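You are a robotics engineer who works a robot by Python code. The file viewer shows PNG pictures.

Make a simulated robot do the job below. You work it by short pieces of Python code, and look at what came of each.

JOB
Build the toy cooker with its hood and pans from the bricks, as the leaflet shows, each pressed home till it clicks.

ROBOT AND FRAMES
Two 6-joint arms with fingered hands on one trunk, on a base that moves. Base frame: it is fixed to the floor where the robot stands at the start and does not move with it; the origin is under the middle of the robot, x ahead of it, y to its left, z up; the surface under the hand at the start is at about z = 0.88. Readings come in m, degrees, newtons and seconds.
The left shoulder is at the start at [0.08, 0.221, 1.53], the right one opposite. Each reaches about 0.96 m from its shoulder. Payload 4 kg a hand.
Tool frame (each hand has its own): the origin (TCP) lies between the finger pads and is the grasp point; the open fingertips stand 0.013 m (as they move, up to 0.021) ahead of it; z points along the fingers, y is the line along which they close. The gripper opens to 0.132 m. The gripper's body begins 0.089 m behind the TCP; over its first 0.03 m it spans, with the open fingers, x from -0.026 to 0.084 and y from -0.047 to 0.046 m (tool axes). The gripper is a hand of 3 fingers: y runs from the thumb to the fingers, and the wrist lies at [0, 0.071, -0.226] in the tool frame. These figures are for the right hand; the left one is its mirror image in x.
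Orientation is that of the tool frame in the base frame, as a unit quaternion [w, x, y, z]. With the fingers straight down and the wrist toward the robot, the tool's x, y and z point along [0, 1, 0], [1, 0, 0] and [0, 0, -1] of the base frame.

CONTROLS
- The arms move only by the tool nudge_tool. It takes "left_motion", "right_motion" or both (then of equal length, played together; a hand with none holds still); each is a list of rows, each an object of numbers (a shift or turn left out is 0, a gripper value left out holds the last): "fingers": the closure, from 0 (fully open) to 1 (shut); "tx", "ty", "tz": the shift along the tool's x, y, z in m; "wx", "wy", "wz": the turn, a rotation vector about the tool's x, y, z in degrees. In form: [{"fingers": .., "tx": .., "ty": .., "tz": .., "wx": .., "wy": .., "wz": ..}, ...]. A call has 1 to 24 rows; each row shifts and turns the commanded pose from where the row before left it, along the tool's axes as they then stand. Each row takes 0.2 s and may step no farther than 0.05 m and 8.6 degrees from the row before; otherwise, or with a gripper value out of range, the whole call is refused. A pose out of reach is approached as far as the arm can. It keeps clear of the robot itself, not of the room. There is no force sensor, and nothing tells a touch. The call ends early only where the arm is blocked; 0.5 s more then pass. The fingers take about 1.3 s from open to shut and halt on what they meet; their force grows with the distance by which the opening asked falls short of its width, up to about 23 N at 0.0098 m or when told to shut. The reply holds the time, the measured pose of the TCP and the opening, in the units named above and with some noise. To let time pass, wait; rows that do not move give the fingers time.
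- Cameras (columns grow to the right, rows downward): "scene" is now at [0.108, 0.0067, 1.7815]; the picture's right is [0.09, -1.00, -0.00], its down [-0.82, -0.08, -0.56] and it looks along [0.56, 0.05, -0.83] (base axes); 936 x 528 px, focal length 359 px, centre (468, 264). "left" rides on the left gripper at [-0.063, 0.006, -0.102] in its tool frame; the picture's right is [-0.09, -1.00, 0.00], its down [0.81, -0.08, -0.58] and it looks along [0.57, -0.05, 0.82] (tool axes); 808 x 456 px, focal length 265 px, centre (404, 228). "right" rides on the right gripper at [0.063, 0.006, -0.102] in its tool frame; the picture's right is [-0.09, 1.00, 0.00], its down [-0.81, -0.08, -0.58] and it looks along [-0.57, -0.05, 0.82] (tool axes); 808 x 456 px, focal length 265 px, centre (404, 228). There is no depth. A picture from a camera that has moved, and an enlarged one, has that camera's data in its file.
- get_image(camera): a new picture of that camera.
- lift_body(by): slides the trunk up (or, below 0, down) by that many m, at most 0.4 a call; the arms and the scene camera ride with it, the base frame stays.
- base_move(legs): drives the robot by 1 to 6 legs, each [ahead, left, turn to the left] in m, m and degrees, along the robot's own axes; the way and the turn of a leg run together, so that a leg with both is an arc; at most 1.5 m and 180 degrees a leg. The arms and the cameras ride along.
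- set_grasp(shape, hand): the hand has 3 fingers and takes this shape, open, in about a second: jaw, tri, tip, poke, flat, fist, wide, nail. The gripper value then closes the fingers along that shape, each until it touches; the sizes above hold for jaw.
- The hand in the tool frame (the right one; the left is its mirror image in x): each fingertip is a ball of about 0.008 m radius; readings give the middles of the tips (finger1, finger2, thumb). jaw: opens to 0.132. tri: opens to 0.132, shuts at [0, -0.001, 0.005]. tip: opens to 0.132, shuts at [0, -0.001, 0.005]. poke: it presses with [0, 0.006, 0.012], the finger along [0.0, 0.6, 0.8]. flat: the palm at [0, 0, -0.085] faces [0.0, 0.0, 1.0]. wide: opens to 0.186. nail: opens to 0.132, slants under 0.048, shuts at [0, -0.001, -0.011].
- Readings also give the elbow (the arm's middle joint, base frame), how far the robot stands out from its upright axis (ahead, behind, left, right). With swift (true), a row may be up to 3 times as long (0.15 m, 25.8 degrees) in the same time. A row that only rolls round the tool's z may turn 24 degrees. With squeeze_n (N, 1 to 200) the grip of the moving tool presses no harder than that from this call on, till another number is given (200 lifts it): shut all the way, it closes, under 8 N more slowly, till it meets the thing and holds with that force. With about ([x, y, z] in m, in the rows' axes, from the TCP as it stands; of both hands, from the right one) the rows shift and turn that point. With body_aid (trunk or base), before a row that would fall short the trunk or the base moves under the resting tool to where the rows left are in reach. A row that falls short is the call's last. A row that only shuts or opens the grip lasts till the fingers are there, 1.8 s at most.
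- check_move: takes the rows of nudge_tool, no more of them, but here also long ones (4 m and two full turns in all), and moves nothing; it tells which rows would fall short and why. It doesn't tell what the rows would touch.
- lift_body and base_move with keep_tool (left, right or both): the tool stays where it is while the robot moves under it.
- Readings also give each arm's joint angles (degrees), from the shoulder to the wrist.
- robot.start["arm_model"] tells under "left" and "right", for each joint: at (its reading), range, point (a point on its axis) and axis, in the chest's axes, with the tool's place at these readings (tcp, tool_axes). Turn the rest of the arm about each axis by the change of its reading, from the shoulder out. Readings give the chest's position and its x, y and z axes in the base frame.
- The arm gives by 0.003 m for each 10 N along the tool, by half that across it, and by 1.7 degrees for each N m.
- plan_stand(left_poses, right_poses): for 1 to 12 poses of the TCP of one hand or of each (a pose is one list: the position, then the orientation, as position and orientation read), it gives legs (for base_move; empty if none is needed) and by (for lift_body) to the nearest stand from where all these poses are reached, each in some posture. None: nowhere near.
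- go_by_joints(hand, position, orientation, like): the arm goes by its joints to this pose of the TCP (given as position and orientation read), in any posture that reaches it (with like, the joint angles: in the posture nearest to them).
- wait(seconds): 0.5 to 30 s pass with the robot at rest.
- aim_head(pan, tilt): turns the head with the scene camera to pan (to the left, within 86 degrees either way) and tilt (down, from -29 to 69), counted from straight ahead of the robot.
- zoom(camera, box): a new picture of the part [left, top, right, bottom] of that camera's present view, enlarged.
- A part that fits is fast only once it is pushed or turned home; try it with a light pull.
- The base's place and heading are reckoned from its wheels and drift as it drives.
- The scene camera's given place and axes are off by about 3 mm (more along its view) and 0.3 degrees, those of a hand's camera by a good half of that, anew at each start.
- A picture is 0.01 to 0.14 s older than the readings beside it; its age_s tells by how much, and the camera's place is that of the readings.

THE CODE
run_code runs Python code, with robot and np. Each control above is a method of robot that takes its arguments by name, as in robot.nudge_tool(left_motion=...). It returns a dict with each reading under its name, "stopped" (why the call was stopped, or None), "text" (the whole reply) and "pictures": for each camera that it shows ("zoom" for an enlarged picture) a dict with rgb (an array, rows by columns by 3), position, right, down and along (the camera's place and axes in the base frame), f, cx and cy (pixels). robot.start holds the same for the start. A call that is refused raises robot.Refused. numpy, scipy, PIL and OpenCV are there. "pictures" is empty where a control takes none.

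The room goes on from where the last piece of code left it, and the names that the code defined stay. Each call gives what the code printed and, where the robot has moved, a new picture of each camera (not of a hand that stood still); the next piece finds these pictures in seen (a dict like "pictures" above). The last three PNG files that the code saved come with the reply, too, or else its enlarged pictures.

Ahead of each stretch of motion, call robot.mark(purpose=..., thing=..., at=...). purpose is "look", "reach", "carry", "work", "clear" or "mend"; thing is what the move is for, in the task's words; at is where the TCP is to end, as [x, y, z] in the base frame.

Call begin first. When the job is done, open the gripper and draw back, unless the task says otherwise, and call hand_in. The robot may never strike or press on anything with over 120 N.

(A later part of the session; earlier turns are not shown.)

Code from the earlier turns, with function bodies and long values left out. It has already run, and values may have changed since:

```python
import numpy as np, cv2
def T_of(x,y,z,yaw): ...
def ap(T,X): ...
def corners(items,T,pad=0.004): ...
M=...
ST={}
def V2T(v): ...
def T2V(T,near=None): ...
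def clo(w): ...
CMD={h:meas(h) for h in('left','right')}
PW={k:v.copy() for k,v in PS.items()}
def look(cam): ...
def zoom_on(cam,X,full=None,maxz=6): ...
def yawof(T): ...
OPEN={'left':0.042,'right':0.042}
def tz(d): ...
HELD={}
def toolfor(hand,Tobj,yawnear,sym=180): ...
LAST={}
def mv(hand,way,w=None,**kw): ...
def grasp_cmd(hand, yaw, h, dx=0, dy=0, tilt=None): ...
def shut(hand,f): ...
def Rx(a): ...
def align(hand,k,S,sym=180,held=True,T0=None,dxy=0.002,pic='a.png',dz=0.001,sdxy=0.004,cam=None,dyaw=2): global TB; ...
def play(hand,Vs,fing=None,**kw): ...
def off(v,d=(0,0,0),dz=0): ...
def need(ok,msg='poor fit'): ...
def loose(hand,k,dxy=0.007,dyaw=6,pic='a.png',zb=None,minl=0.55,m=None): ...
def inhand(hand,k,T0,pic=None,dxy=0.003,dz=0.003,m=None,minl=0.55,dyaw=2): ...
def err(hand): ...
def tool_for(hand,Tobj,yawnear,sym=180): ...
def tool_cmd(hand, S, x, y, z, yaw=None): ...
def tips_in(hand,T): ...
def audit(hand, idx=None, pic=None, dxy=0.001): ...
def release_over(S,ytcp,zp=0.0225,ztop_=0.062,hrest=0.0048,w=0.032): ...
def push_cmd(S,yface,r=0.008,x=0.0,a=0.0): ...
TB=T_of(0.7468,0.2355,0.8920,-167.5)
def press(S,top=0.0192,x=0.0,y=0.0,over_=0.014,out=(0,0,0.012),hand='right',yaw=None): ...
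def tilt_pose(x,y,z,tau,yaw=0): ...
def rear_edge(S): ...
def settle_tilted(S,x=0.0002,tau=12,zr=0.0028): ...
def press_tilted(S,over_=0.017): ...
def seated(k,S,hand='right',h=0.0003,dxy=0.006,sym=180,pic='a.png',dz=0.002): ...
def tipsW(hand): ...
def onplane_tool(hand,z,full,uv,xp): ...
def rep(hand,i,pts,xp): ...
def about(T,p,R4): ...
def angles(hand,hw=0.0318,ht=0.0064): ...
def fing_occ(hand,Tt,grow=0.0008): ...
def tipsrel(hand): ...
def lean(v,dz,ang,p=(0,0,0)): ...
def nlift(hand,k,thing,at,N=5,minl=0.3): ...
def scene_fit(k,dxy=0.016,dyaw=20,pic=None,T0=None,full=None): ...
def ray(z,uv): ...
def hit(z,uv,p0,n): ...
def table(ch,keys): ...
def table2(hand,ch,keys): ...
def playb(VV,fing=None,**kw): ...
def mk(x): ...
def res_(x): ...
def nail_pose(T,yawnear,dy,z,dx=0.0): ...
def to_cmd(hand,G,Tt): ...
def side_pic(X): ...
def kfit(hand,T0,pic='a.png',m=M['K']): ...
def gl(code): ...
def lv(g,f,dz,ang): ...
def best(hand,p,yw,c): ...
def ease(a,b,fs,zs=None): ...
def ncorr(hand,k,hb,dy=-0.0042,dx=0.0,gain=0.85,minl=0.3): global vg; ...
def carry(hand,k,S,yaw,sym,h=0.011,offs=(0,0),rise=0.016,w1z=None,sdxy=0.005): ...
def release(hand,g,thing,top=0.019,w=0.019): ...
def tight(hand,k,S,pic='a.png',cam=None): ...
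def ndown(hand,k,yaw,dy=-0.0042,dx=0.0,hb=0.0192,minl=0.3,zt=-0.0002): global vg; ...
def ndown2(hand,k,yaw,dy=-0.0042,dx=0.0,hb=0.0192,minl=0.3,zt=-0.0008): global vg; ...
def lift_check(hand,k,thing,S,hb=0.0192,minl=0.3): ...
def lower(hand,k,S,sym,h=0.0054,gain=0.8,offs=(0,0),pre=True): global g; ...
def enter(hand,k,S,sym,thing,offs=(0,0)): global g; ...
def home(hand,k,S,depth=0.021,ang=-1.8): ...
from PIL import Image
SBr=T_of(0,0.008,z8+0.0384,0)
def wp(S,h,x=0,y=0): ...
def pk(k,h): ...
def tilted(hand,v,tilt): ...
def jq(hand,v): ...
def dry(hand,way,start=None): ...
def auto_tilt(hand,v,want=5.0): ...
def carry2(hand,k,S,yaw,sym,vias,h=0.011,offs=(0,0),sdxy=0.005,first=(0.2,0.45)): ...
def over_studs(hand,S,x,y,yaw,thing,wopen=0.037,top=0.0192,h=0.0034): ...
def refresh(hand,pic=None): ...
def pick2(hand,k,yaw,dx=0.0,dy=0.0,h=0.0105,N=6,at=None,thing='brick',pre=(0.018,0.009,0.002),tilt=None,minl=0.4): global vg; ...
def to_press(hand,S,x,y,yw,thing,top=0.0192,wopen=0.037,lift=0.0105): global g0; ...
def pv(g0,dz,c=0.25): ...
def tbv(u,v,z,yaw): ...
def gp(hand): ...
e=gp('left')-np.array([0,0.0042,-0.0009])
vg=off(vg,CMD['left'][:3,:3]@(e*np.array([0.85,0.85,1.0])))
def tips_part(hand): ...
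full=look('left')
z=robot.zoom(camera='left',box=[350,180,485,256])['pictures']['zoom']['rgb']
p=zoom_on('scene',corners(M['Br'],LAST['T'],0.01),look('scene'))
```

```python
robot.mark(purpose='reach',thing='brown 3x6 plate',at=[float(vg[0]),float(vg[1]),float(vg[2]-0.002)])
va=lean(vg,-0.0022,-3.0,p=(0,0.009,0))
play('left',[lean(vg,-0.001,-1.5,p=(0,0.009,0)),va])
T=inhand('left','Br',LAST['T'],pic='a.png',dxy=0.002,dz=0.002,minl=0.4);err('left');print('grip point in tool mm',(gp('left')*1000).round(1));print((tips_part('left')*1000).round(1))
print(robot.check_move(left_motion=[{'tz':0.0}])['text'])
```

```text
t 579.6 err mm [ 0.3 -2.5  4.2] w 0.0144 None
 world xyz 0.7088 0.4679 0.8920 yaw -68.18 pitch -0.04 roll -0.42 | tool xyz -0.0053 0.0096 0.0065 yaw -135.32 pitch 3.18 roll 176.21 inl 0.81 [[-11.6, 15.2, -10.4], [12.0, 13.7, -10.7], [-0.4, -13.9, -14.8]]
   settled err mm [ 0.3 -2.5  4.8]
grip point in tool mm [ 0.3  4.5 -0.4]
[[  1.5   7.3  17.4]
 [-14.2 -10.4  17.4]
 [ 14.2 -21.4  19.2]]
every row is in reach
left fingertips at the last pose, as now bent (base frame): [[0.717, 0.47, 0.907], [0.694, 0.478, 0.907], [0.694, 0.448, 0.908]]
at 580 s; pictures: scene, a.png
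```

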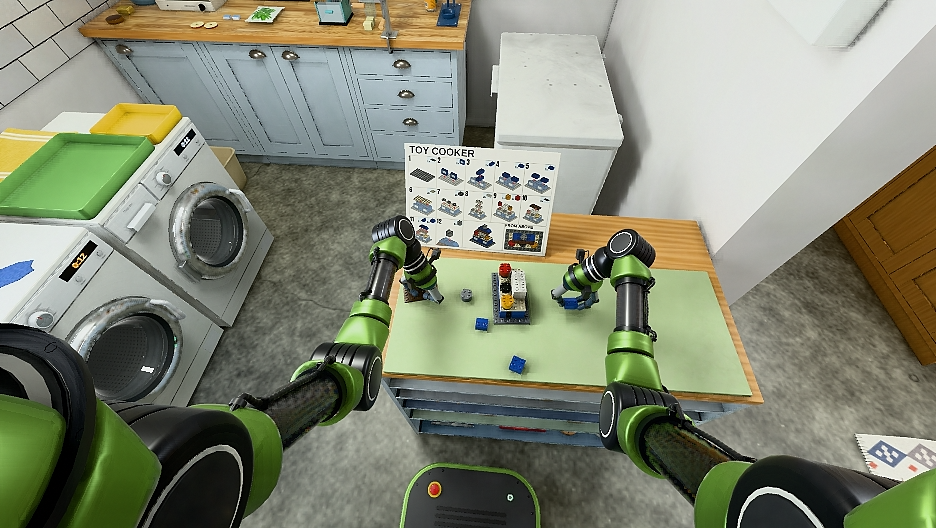

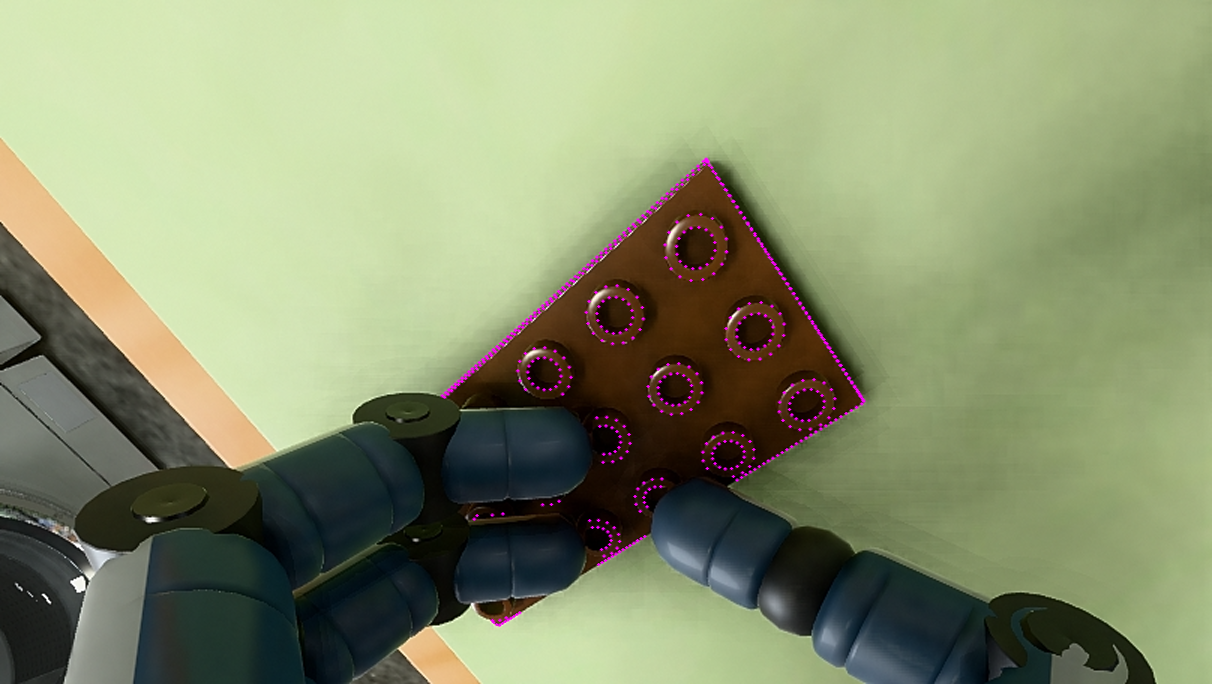

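```python
robot.mark(purpose='carry',thing='brown 3x6 plate',at=[float(x) for x in wp(SBr,0.0064,0,0.008)])
vg=va.copy()
play('left',[off(vg,dz=0.003),off(vg,dz=0.007),off(vg,dz=0.012)])
T=inhand('left','Br',tz(0.007)@LAST['T'],pic='a.png',dxy=0.004,dz=0.007,minl=0.4);err('left');print('grip point in tool mm',(gp('left')*1000).round(1));print((tips_part('left')*1000).round(1))
```

```text
t 580.8 err mm [ 1.3 -2.7  0.6] w 0.0028 None
 world xyz 0.7103 0.4665 0.8911 yaw -71.34 pitch -2.14 roll -0.52 | tool xyz -0.0062 0.0077 0.0165 yaw -132.20 pitch 5.54 roll 176.13 inl 0.31 [[-12.4, 9.2, -11.7], [12.8, 9.2, -10.6], [-0.6, -9.6, -11.9]]
Traceback (most recent call last):
  File "code364", line 4, in <module>
    T=inhand('left','Br',tz(0.007)@LAST['T'],pic='a.png',dxy=0.004,dz=0.007,minl=0.4);err('left');print('grip point in tool mm',(gp('left')*1000).round(1));print((tips_part('left')*1000).round(1))
  File "code112", line 9, in inhand
    need(ip['inl']>minl);HELD[hand]=H
    ~~~~^^^^^^^^^^^^^^^^
  File "code110", line 3, in need
    if not ok: raise RuntimeError(msg)
               ^^^^^^^^^^^^^^^^^^^^^^^
RuntimeError: poor fit
at 581 s; pictures: scene, left, a.png
```

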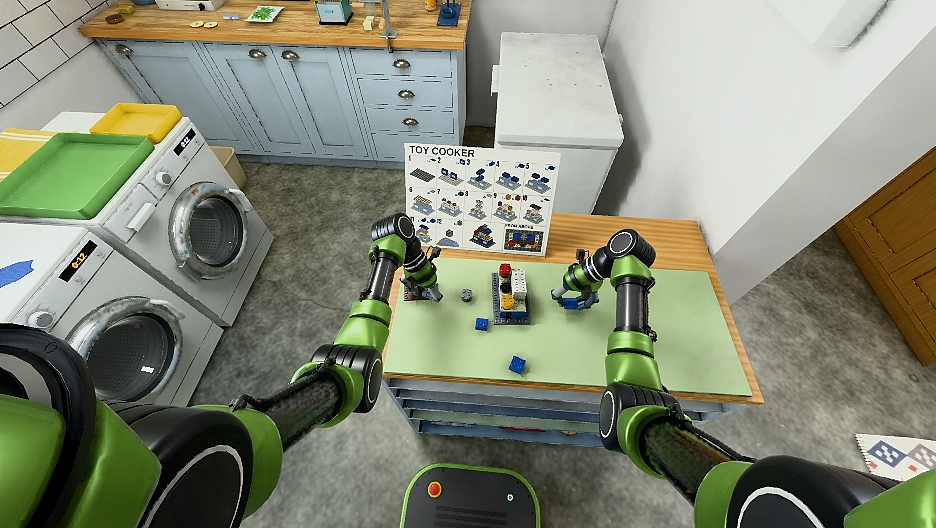

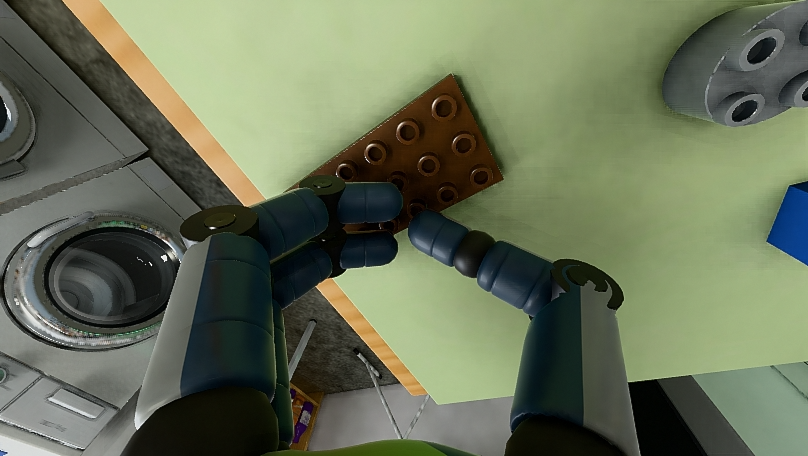

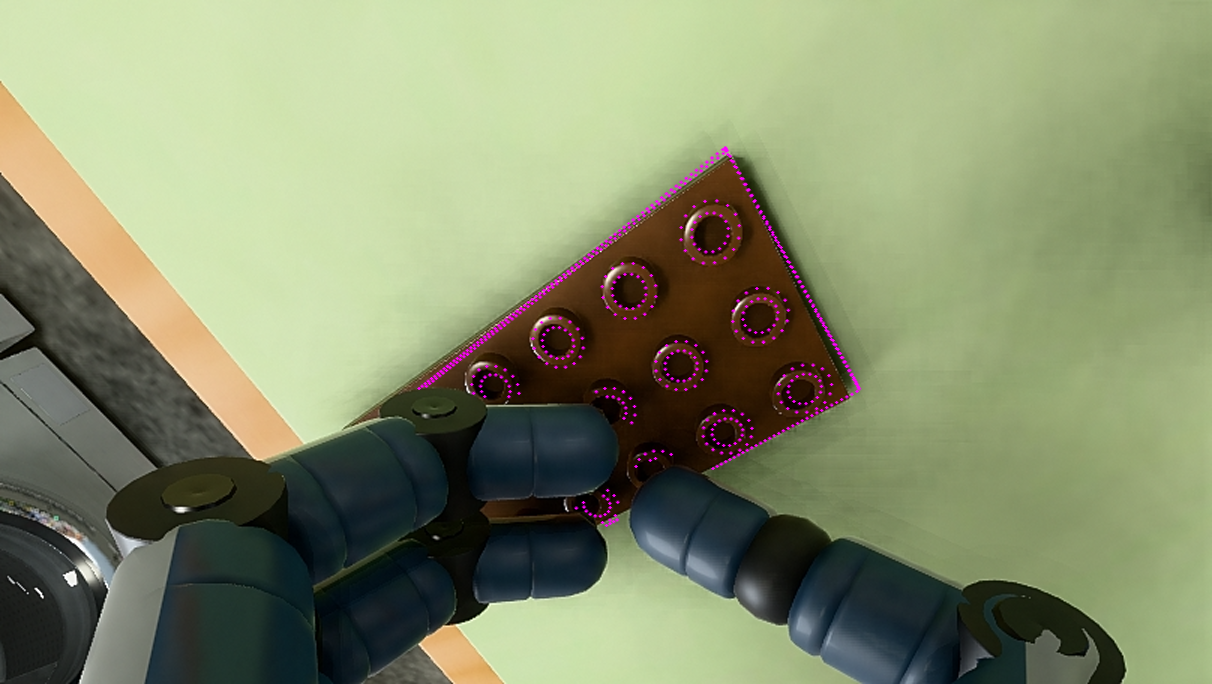

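```python
PW['Br']=PW['Br']@T_of(0,0,0,-5)
T=loose('left','Br',pic='b.png',minl=0.5,dxy=0.006,dyaw=8)
```

```text
Br xyz 0.7112 0.4680 0.8917 yaw -74.16 pitch 0.00 roll 0.00 | tool xyz -0.0064 0.0095 0.0160 yaw -129.25 pitch 3.56 roll 176.83 inl 0.84
at 581 s; pictures: b.png
```

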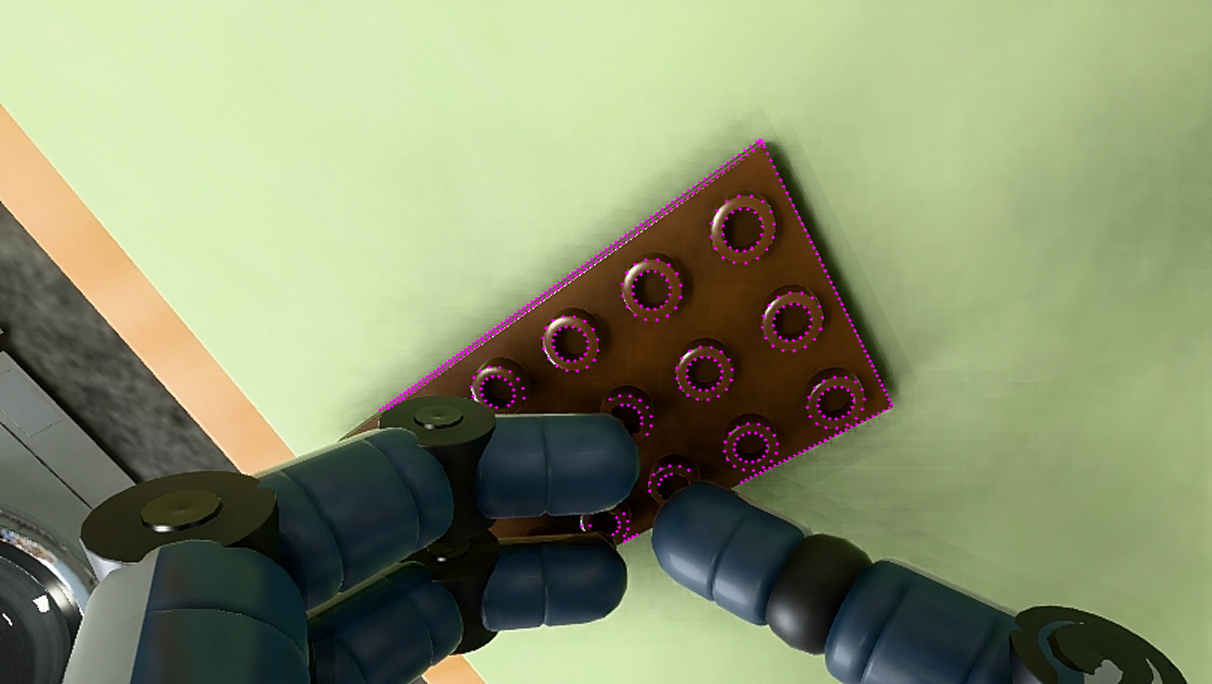

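```python
PG=np.array([[-0.0055,-0.0025,0.0064]])
robot.mark(purpose='mend',thing='brown 3x6 plate',at=[float(x) for x in ap(T,PG)[0]])
vg=grasp_cmd('left',yawof(T)+135,0.0064+0.0062-0.005,dx=0.00566,dy=0.0021);print(jq('left',off(vg,dz=0.004)))
v0=T2V(CMD['left'],67);d=vg[:2]-v0[:2];vg[:2]-=d*min(0.25,0.001/np.linalg.norm(d))
a=v0*0.5+vg*0.5;a[2]=v0[2]+0.001
play('left',[a,off(vg,dz=0.004),off(vg,dz=0.002),vg],fing=[clo(0.04),None,None,None],squeeze_n=200);OPEN['left']=0.04
T=inhand('left','Br',T,pic='a.png',dxy=0.003,dz=0.002,minl=0.4);err('left');print('grip point in tool mm',(gp('left')*1000).round(1));print((tips_part('left')*1000).round(1))
```

```text
([3, 29, 56, 32, -109, 56], 6.1)
 t 582.3 err mm [ 1.3 -1.2  2. ] w 0.0391 None
 world xyz 0.7112 0.4678 0.8905 yaw -74.28 pitch 0.10 roll -0.65 | tool xyz -0.0062 -0.0025 0.0135 yaw -134.52 pitch 0.02 roll 179.21 inl 0.87 [[-11.6, 27.7, -10.8], [12.0, 27.8, -11.3], [-0.5, -29.0, -12.0]]
   settled err mm [ 1.4 -1.4  1.5]
grip point in tool mm [-0.6 -0.3  7.1]
[[-17.7  24.7  24.6]
 [-34.3   8.   24.9]
 [ 14.9 -23.   25.2]]
at 582 s; pictures: scene, left, a.png
```

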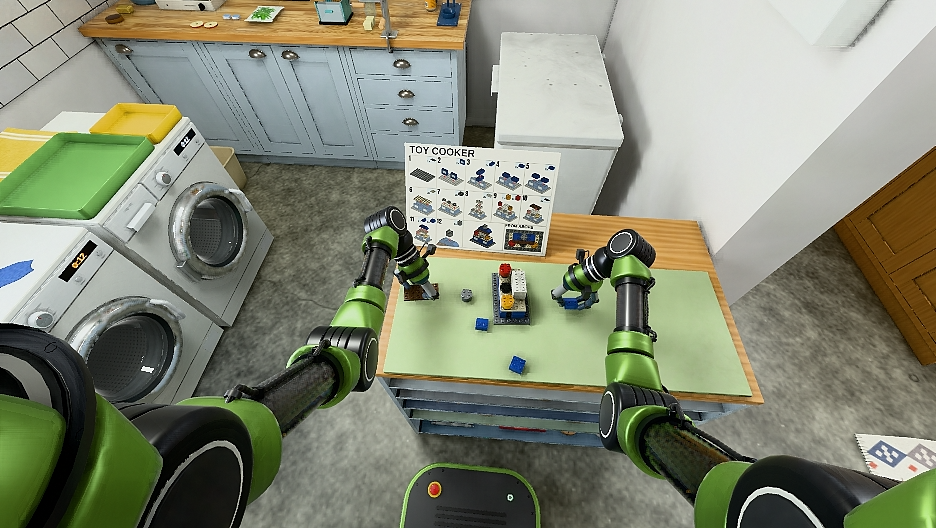

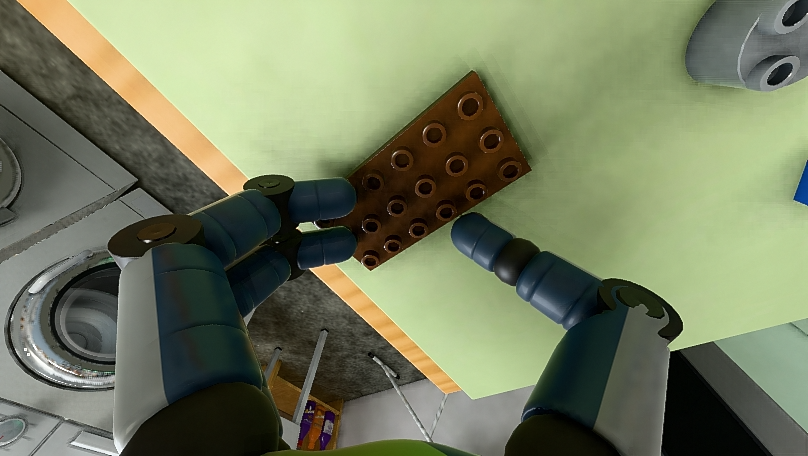

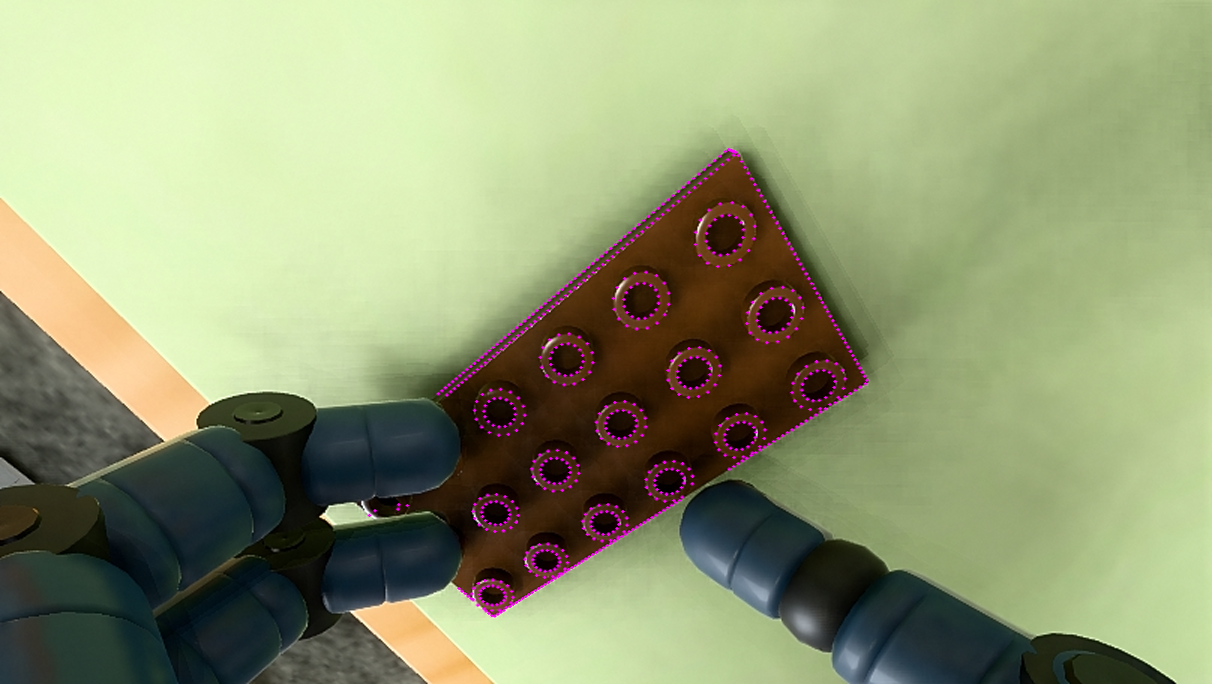

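```python
e=gp('left')-np.array([0,0.0002,-0.0002])
vg=off(vg,CMD['left'][:3,:3]@(e*np.array([0.85,0.85,1.0])))
play('left',[off(vg,dz=0.004),off(vg,dz=0.001),vg])
T=inhand('left','Br',LAST['T'],pic='a.png',dxy=0.002,dz=0.002,minl=0.4);err('left');print('grip point in tool mm',(gp('left')*1000).round(1));print((tips_part('left')*1000).round(1))
```

```text
t 583.4 err mm [-0.  -1.8  2.1] w 0.0391 None
 world xyz 0.7093 0.4682 0.8908 yaw -74.32 pitch 0.12 roll -0.62 | tool xyz -0.0055 -0.0010 0.0066 yaw -134.56 pitch 0.04 roll 179.31 inl 0.89 [[-11.6, 27.7, -10.8], [12.0, 27.8, -11.3], [-0.5, -29.0, -12.0]]
   settled err mm [-0.8 -2.1  2.2]
grip point in tool mm [0.1 1.2 0.2]
[[-16.2  24.2  17.7]
 [-32.8   7.5  18. ]
 [ 16.5 -23.5  18.3]]
at 583 s; pictures: scene, left, a.png
```

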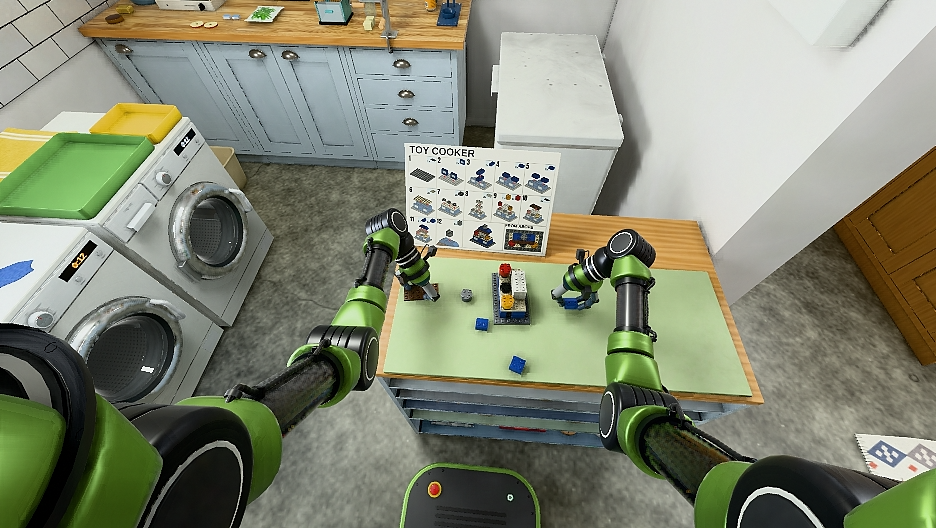

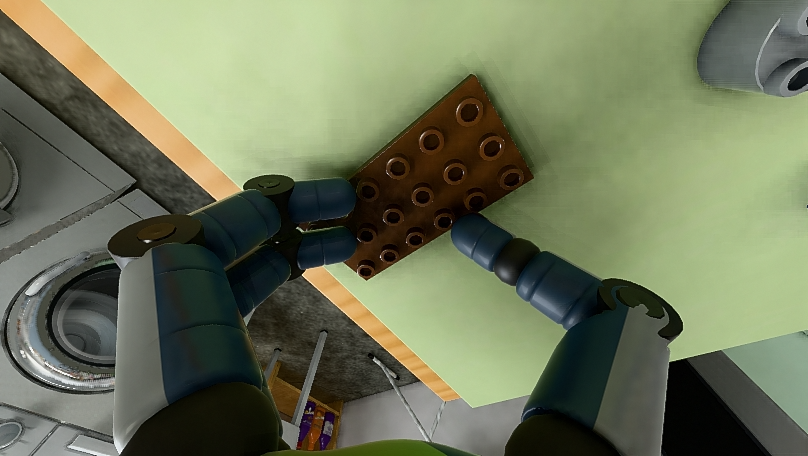

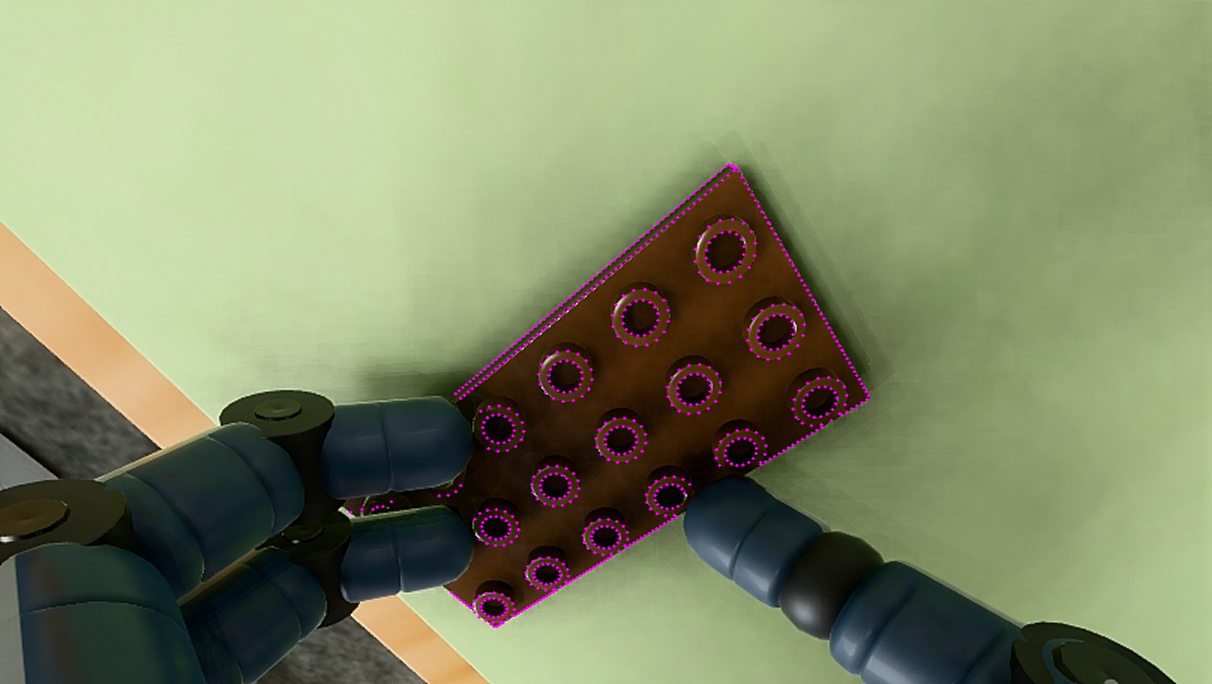

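```python
shut('left',5)
T=inhand('left','Br',LAST['T'],pic='a.png',dxy=0.002,dz=0.002,minl=0.4);err('left');print('grip point in tool mm',(gp('left')*1000).round(1));print((tips_part('left')*1000).round(1))
```

```text
t 584.3 w 0.0329 tips [[-0.0119, 0.0249, -0.0112], [0.0126, 0.0252, -0.0106], [0.001, -0.0245, -0.0132]] gap 0.0325 None
 world xyz 0.7093 0.4681 0.8910 yaw -74.41 pitch 0.18 roll -0.66 | tool xyz -0.0054 -0.0015 0.0069 yaw -134.45 pitch -0.05 roll 179.29 inl 0.85 [[-11.9, 24.9, -11.2], [12.6, 25.2, -10.6], [1.0, -24.5, -13.2]]
   settled err mm [-0.5 -1.8  2.6]
grip point in tool mm [0.2 0.7 0.4]
[[-14.3  22.9  18.4]
 [-31.7   5.6  17.5]
 [ 11.9 -20.9  19.8]]
at 584 s; pictures: scene, left, a.png
```

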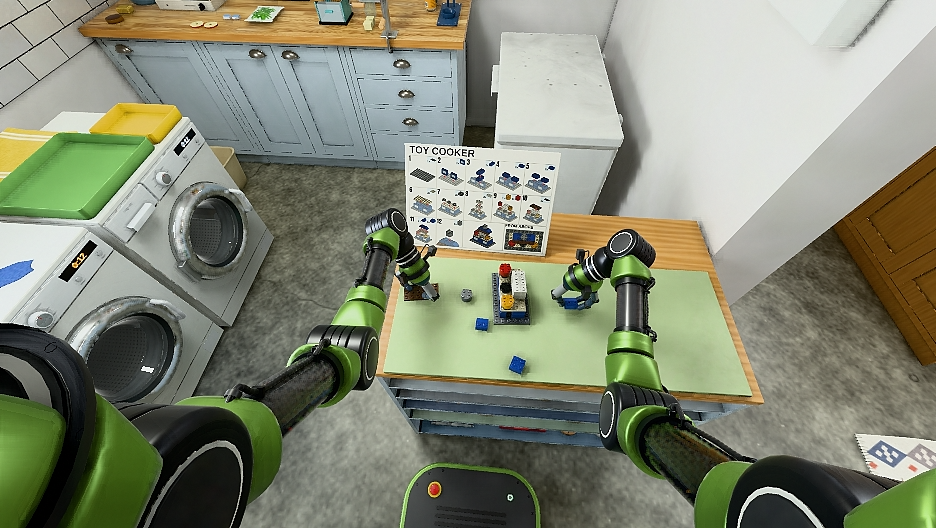

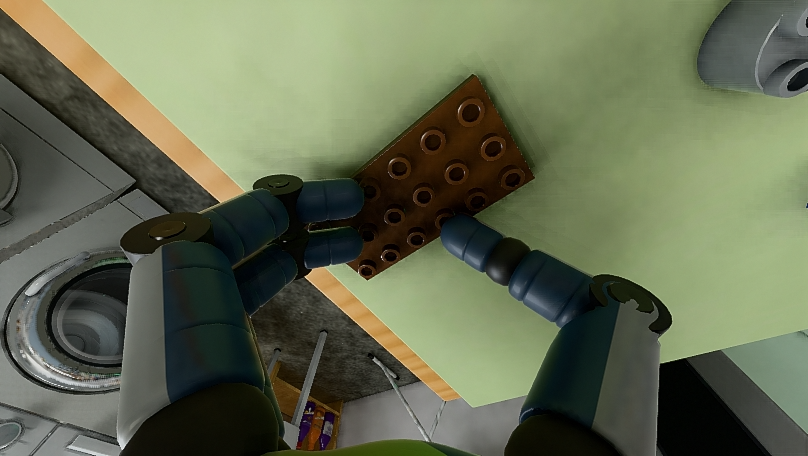

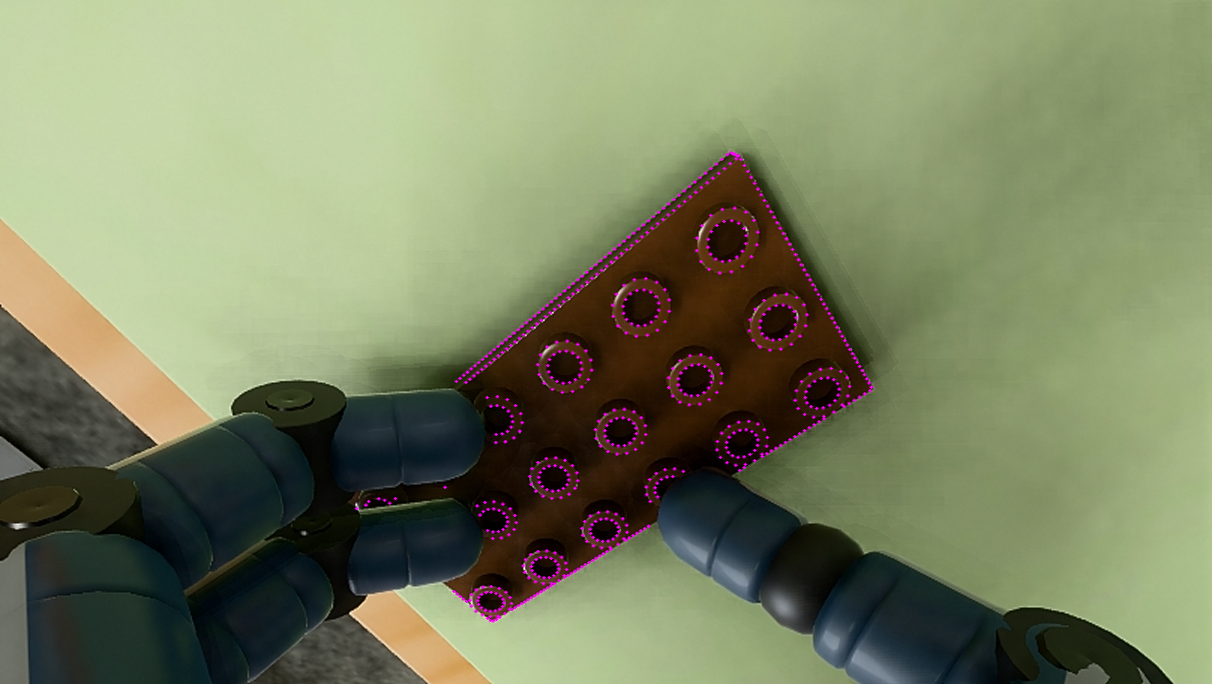

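```python
robot.mark(purpose='carry',thing='brown 3x6 plate',at=[float(x) for x in wp(SBr,0.0064,0,0.008)])
play('left',[off(vg,dz=0.001),off(vg,dz=0.003),off(vg,dz=0.008)])
T=inhand('left','Br',tz(0.005)@LAST['T'],pic='a.png',dxy=0.003,dz=0.006,minl=0.3);err('left');print('grip point in tool mm',(gp('left')*1000).round(1));print((tips_part('left')*1000).round(1))
```

```text
t 585.4 err mm [-1.3 -2.   2. ] w 0.0324 None
 world xyz 0.7096 0.4680 0.8971 yaw -74.37 pitch 0.62 roll 0.17 | tool xyz -0.0055 -0.0019 0.0071 yaw -134.47 pitch -0.42 roll -179.97 inl 0.85 [[-12.4, 23.9, -10.8], [11.6, 24.6, -10.0], [-0.6, -25.2, -12.3]]
   settled err mm [ 0.  -1.4  1. ]
grip point in tool mm [0.1 0.2 0.6]
[[-13.7  23.   17.8]
 [-31.    6.4  16.9]
 [ 13.1 -19.8  19.5]]
at 585 s; pictures: scene, left, a.png
```

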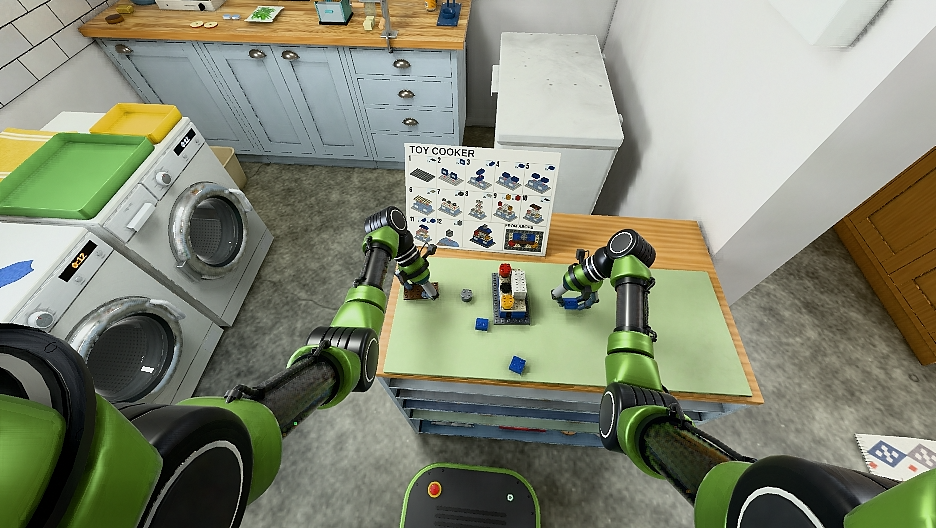

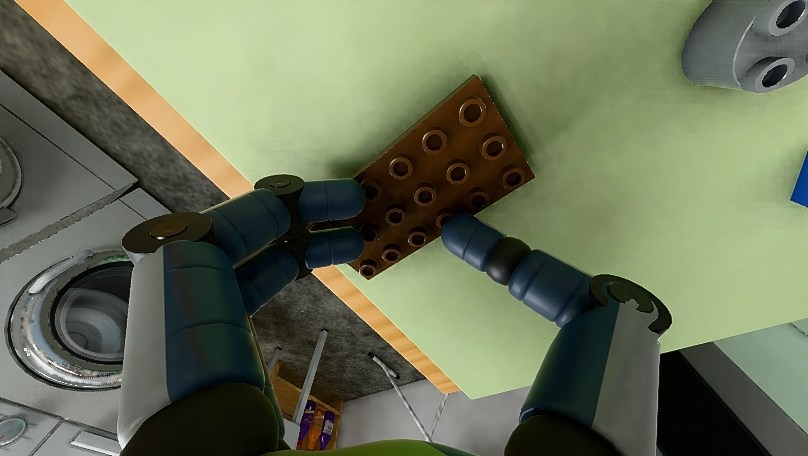

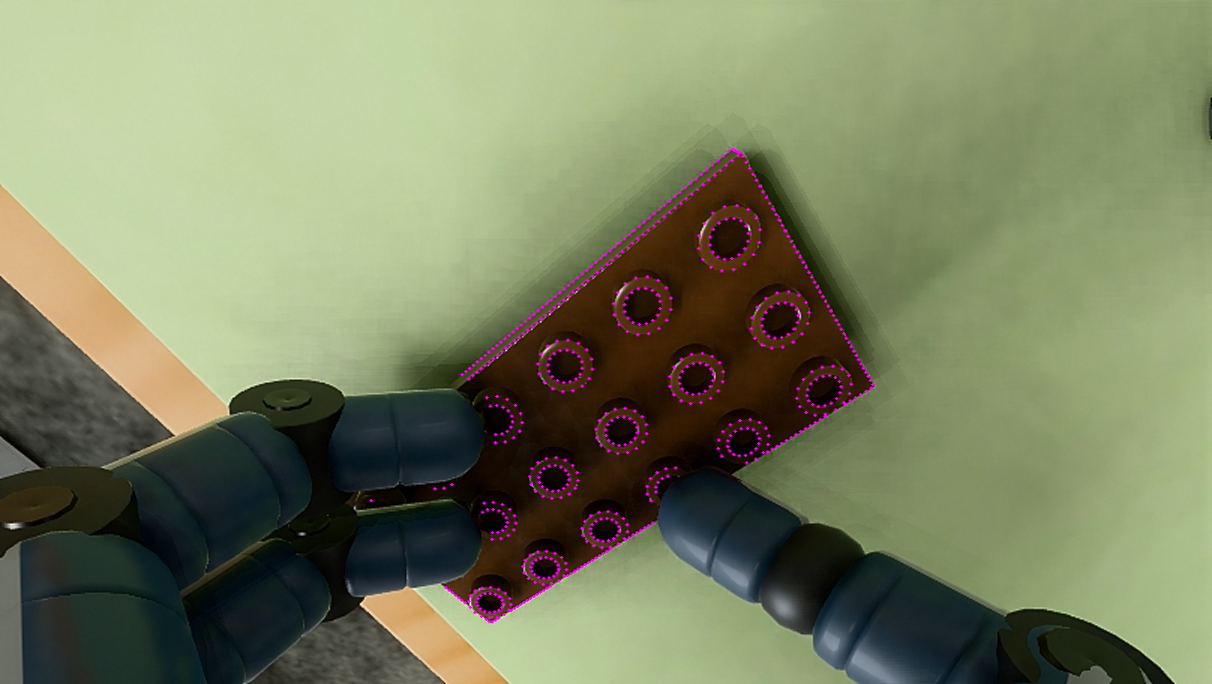

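```python
vh=toolfor('left',TB@SBr@T_of(0,0,0.011,0),146,sym=180);v0=T2V(CMD['left'],61);print(v0.round(4),vh.round(4),jq('left',vh))
d=np.linalg.inv(TB)@V2T(vh);print('TCP in TB',(d[:3,3]*1000).round(1))
w1=v0*0.8+vh*0.2;w1[2]=v0[2]*0.5+vh[2]*0.5;w1[3]=v0[3]*0.65+vh[3]*0.35
w2=v0*0.35+vh*0.65;w2[2]=vh[2]+0.012;w2[3]=v0[3]*0.2+vh[3]*0.8
dry('left',[w1,w2,vh])
need(abs(d[1,3]-0.0105)<0.004)
mv('left',[w1,w2,vh])
align('left','Br',SBr,sym=180,dxy=0.002,sdxy=0.007);err('left');print('grip point in tool mm',(gp('left')*1000).round(1));print((tips_part('left')*1000).round(1))
```

```text
[ 0.7057  0.4738  0.9032 60.9077  0.3425  0.2978] [  0.74     0.2132   0.9987 147.1666  -0.1144  -0.2665] ([-29, 22, 81, 8, -64, 168], 3.6)
TCP in TB [  5.3  10.6 106.8]
12 rows
0 [0.706, 0.469, 0.91, 64.93, 0.334, 0.287] ([2, 27, 58, 34, -108, 60], 7.4)
2 [0.71, 0.442, 0.935, 81.021, 0.287, 0.23] ([0, 23, 69, 39, -102, 79], 12.9)
4 [0.714, 0.408, 0.961, 97.112, 0.227, 0.155] ([-3, 20, 78, 40, -94, 98], 20.9)
6 [0.72, 0.363, 0.992, 113.203, 0.149, 0.059] ([-9, 18, 86, 35, -86, 119], 29.4)
8 [0.728, 0.307, 1.011, 129.293, 0.05, -0.064] ([-17, 18, 89, 26, -76, 140], 31.8)
10 [0.737, 0.232, 1.003, 144.145, -0.081, -0.226] ([-26, 21, 84, 11, -66, 163], 8.9)
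11 [0.74, 0.213, 0.999, 147.167, -0.114, -0.266] ([-29, 22, 81, 8, -64, 168], 3.6)
 t 588.6 left 12 rows; meas [  0.7381   0.2099   0.9997 147.2301  -0.1188  -0.9784] err mm [-1.9 -3.3  1. ] w 0.0325 chest z 1.512
 in-hand change [-0.05  0.22 -0.08 -0.09  0.13  0.01]
 struct xyz 0.7429 0.2234 0.8925 yaw -168.40 pitch -0.20 roll 0.19 inl 0.68 n 2613 | part inl 0.89 n 559
 part vs slot: mm [ 2.79  1.72 11.3 ] deg [0.19 0.33 0.02] | tool [  0.7378   0.21     0.9998 147.153   -0.1773  -0.7383]
   settled err mm [-2.2 -3.2  1.1]
grip point in tool mm [-0.   0.4  0.7]
[[-13.7  22.8  17.9]
 [-31.    6.2  16.9]
 [ 11.8 -19.9  20.9]]
at 589 s; pictures: scene, left, a.png
```

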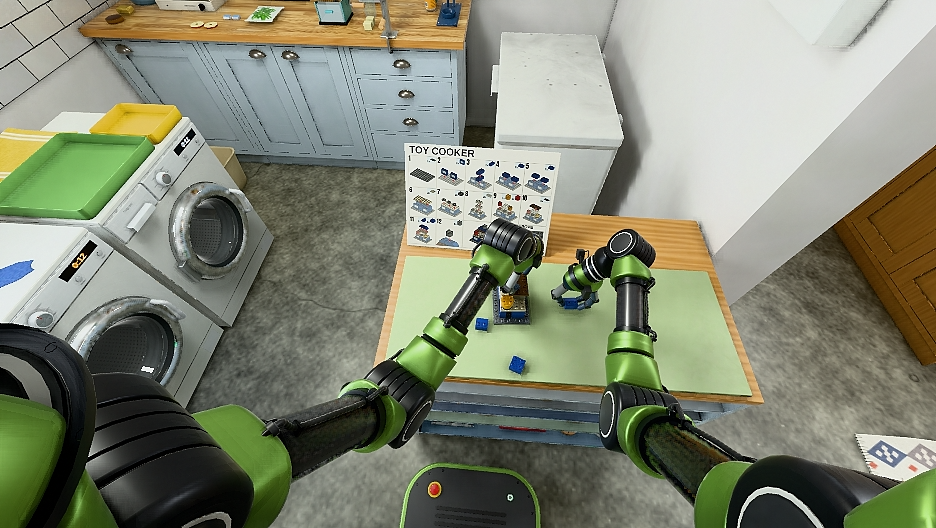

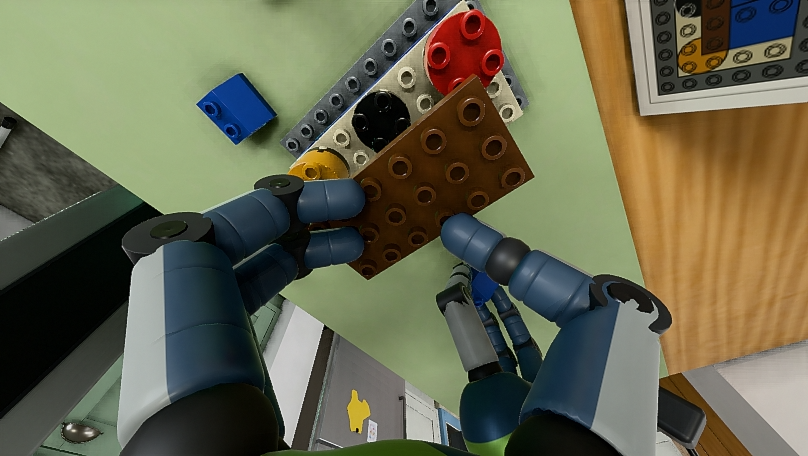

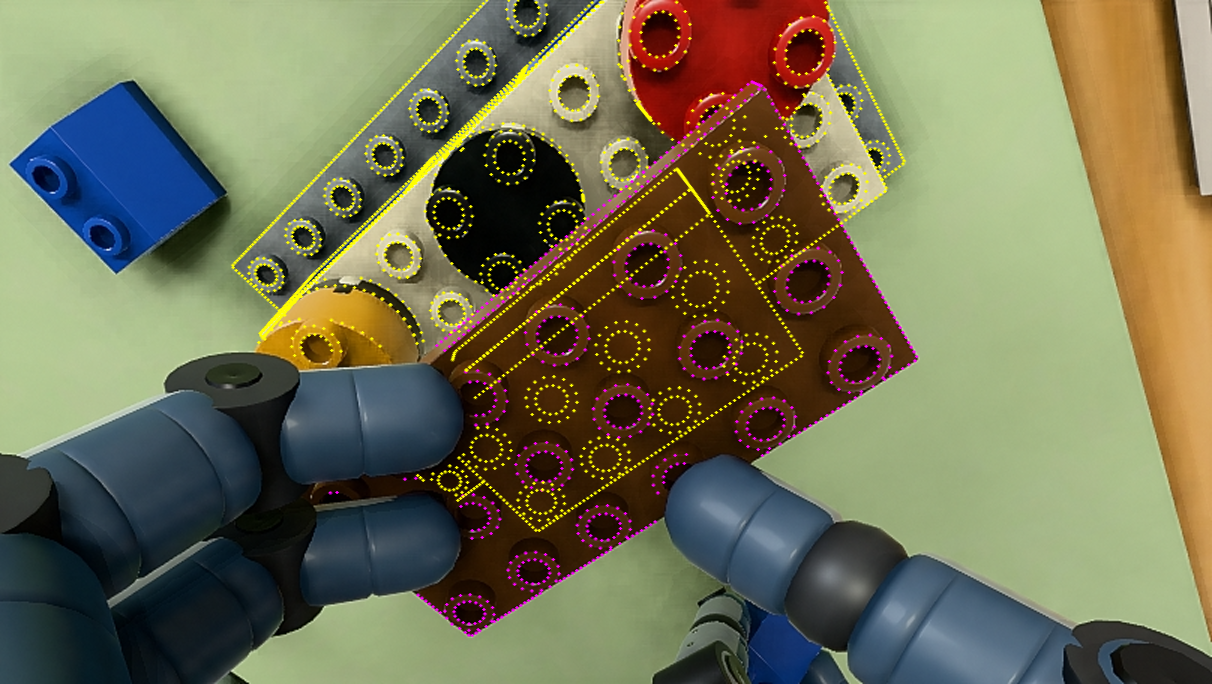

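```python
lower('left','Br',SBr,180,h=0.0058,gain=0.7)
```

```text
t 589.3 err mm [-0.2 -3.7  1.3] w 0.0325 None
 in-hand change [ 0.02  0.01  0.03  0.01 -0.01  0.  ]
 struct xyz 0.7442 0.2228 0.8923 yaw -168.44 pitch -0.15 roll 0.23 inl 0.65 n 2427 | part inl 0.87 n 560
 part vs slot: mm [-0.94  1.01  7.1 ] deg [ 0.11 -0.19  0.06] | tool [  0.7425   0.2109   0.9954 147.1454  -0.2525  -0.2583]
   settled err mm [ 0.9 -3.9  2.2]
   tips from part origin, tool axes, height mm [[-6.8, 25.6, 17.9], [17.2, 26.3, 17.1], [5.8, -22.5, 20.7]]
at 589 s; pictures: scene, left, a.png
```

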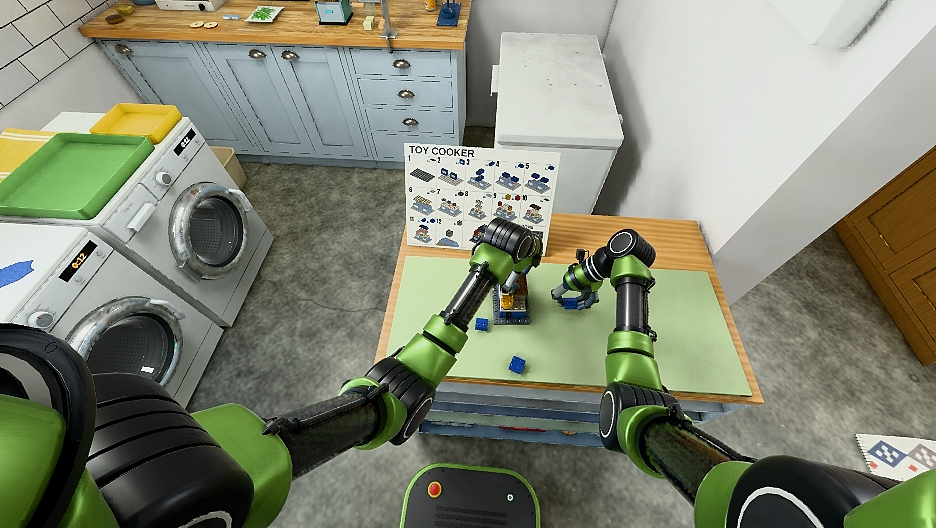

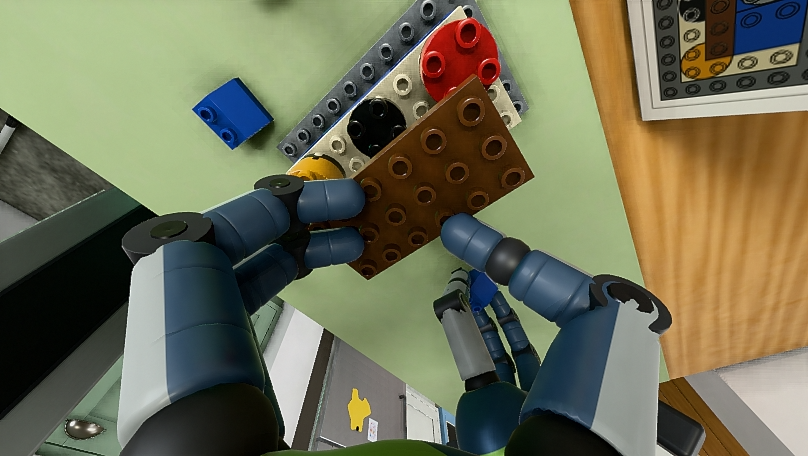

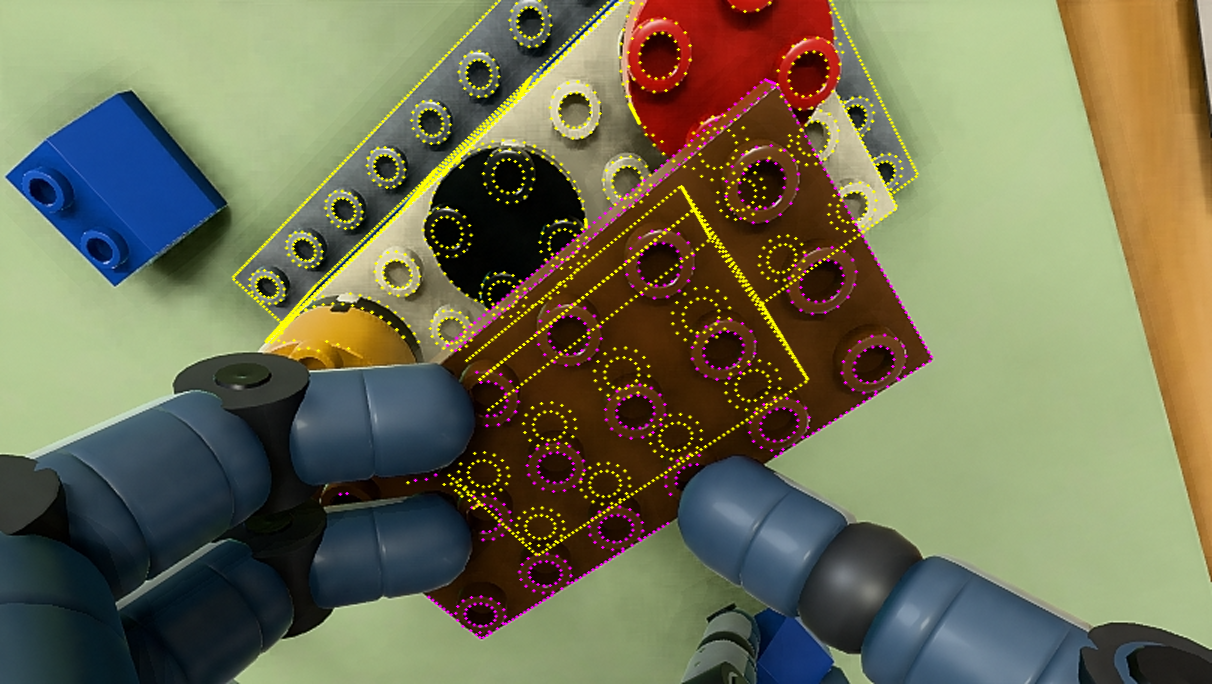

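```python
lower('left','Br',SBr,180,h=0.0050,gain=0.85,pre=False)
```

```text
t 590.5 err mm [ 0.6 -3.3  0.9] w 0.0325 None
 in-hand change [-0.01 -0.01 -0.01  0.01  0.01  0.01]
 struct xyz 0.7440 0.2235 0.8924 yaw -168.54 pitch -0.06 roll 0.24 inl 0.65 n 2351 | part inl 0.86 n 560
 part vs slot: mm [-1.14  0.21  5.27] deg [-0.46  0.28  0.06] | tool [  0.7422   0.2123   0.9936 147.0267   0.4057  -0.7023]
   settled err mm [ 1.5 -3.1  2.5]
   tips from part origin, tool axes, height mm [[-6.8, 25.6, 17.9], [17.2, 26.3, 17.1], [5.8, -22.5, 20.7]]
at 590 s; pictures: scene, a.png
```

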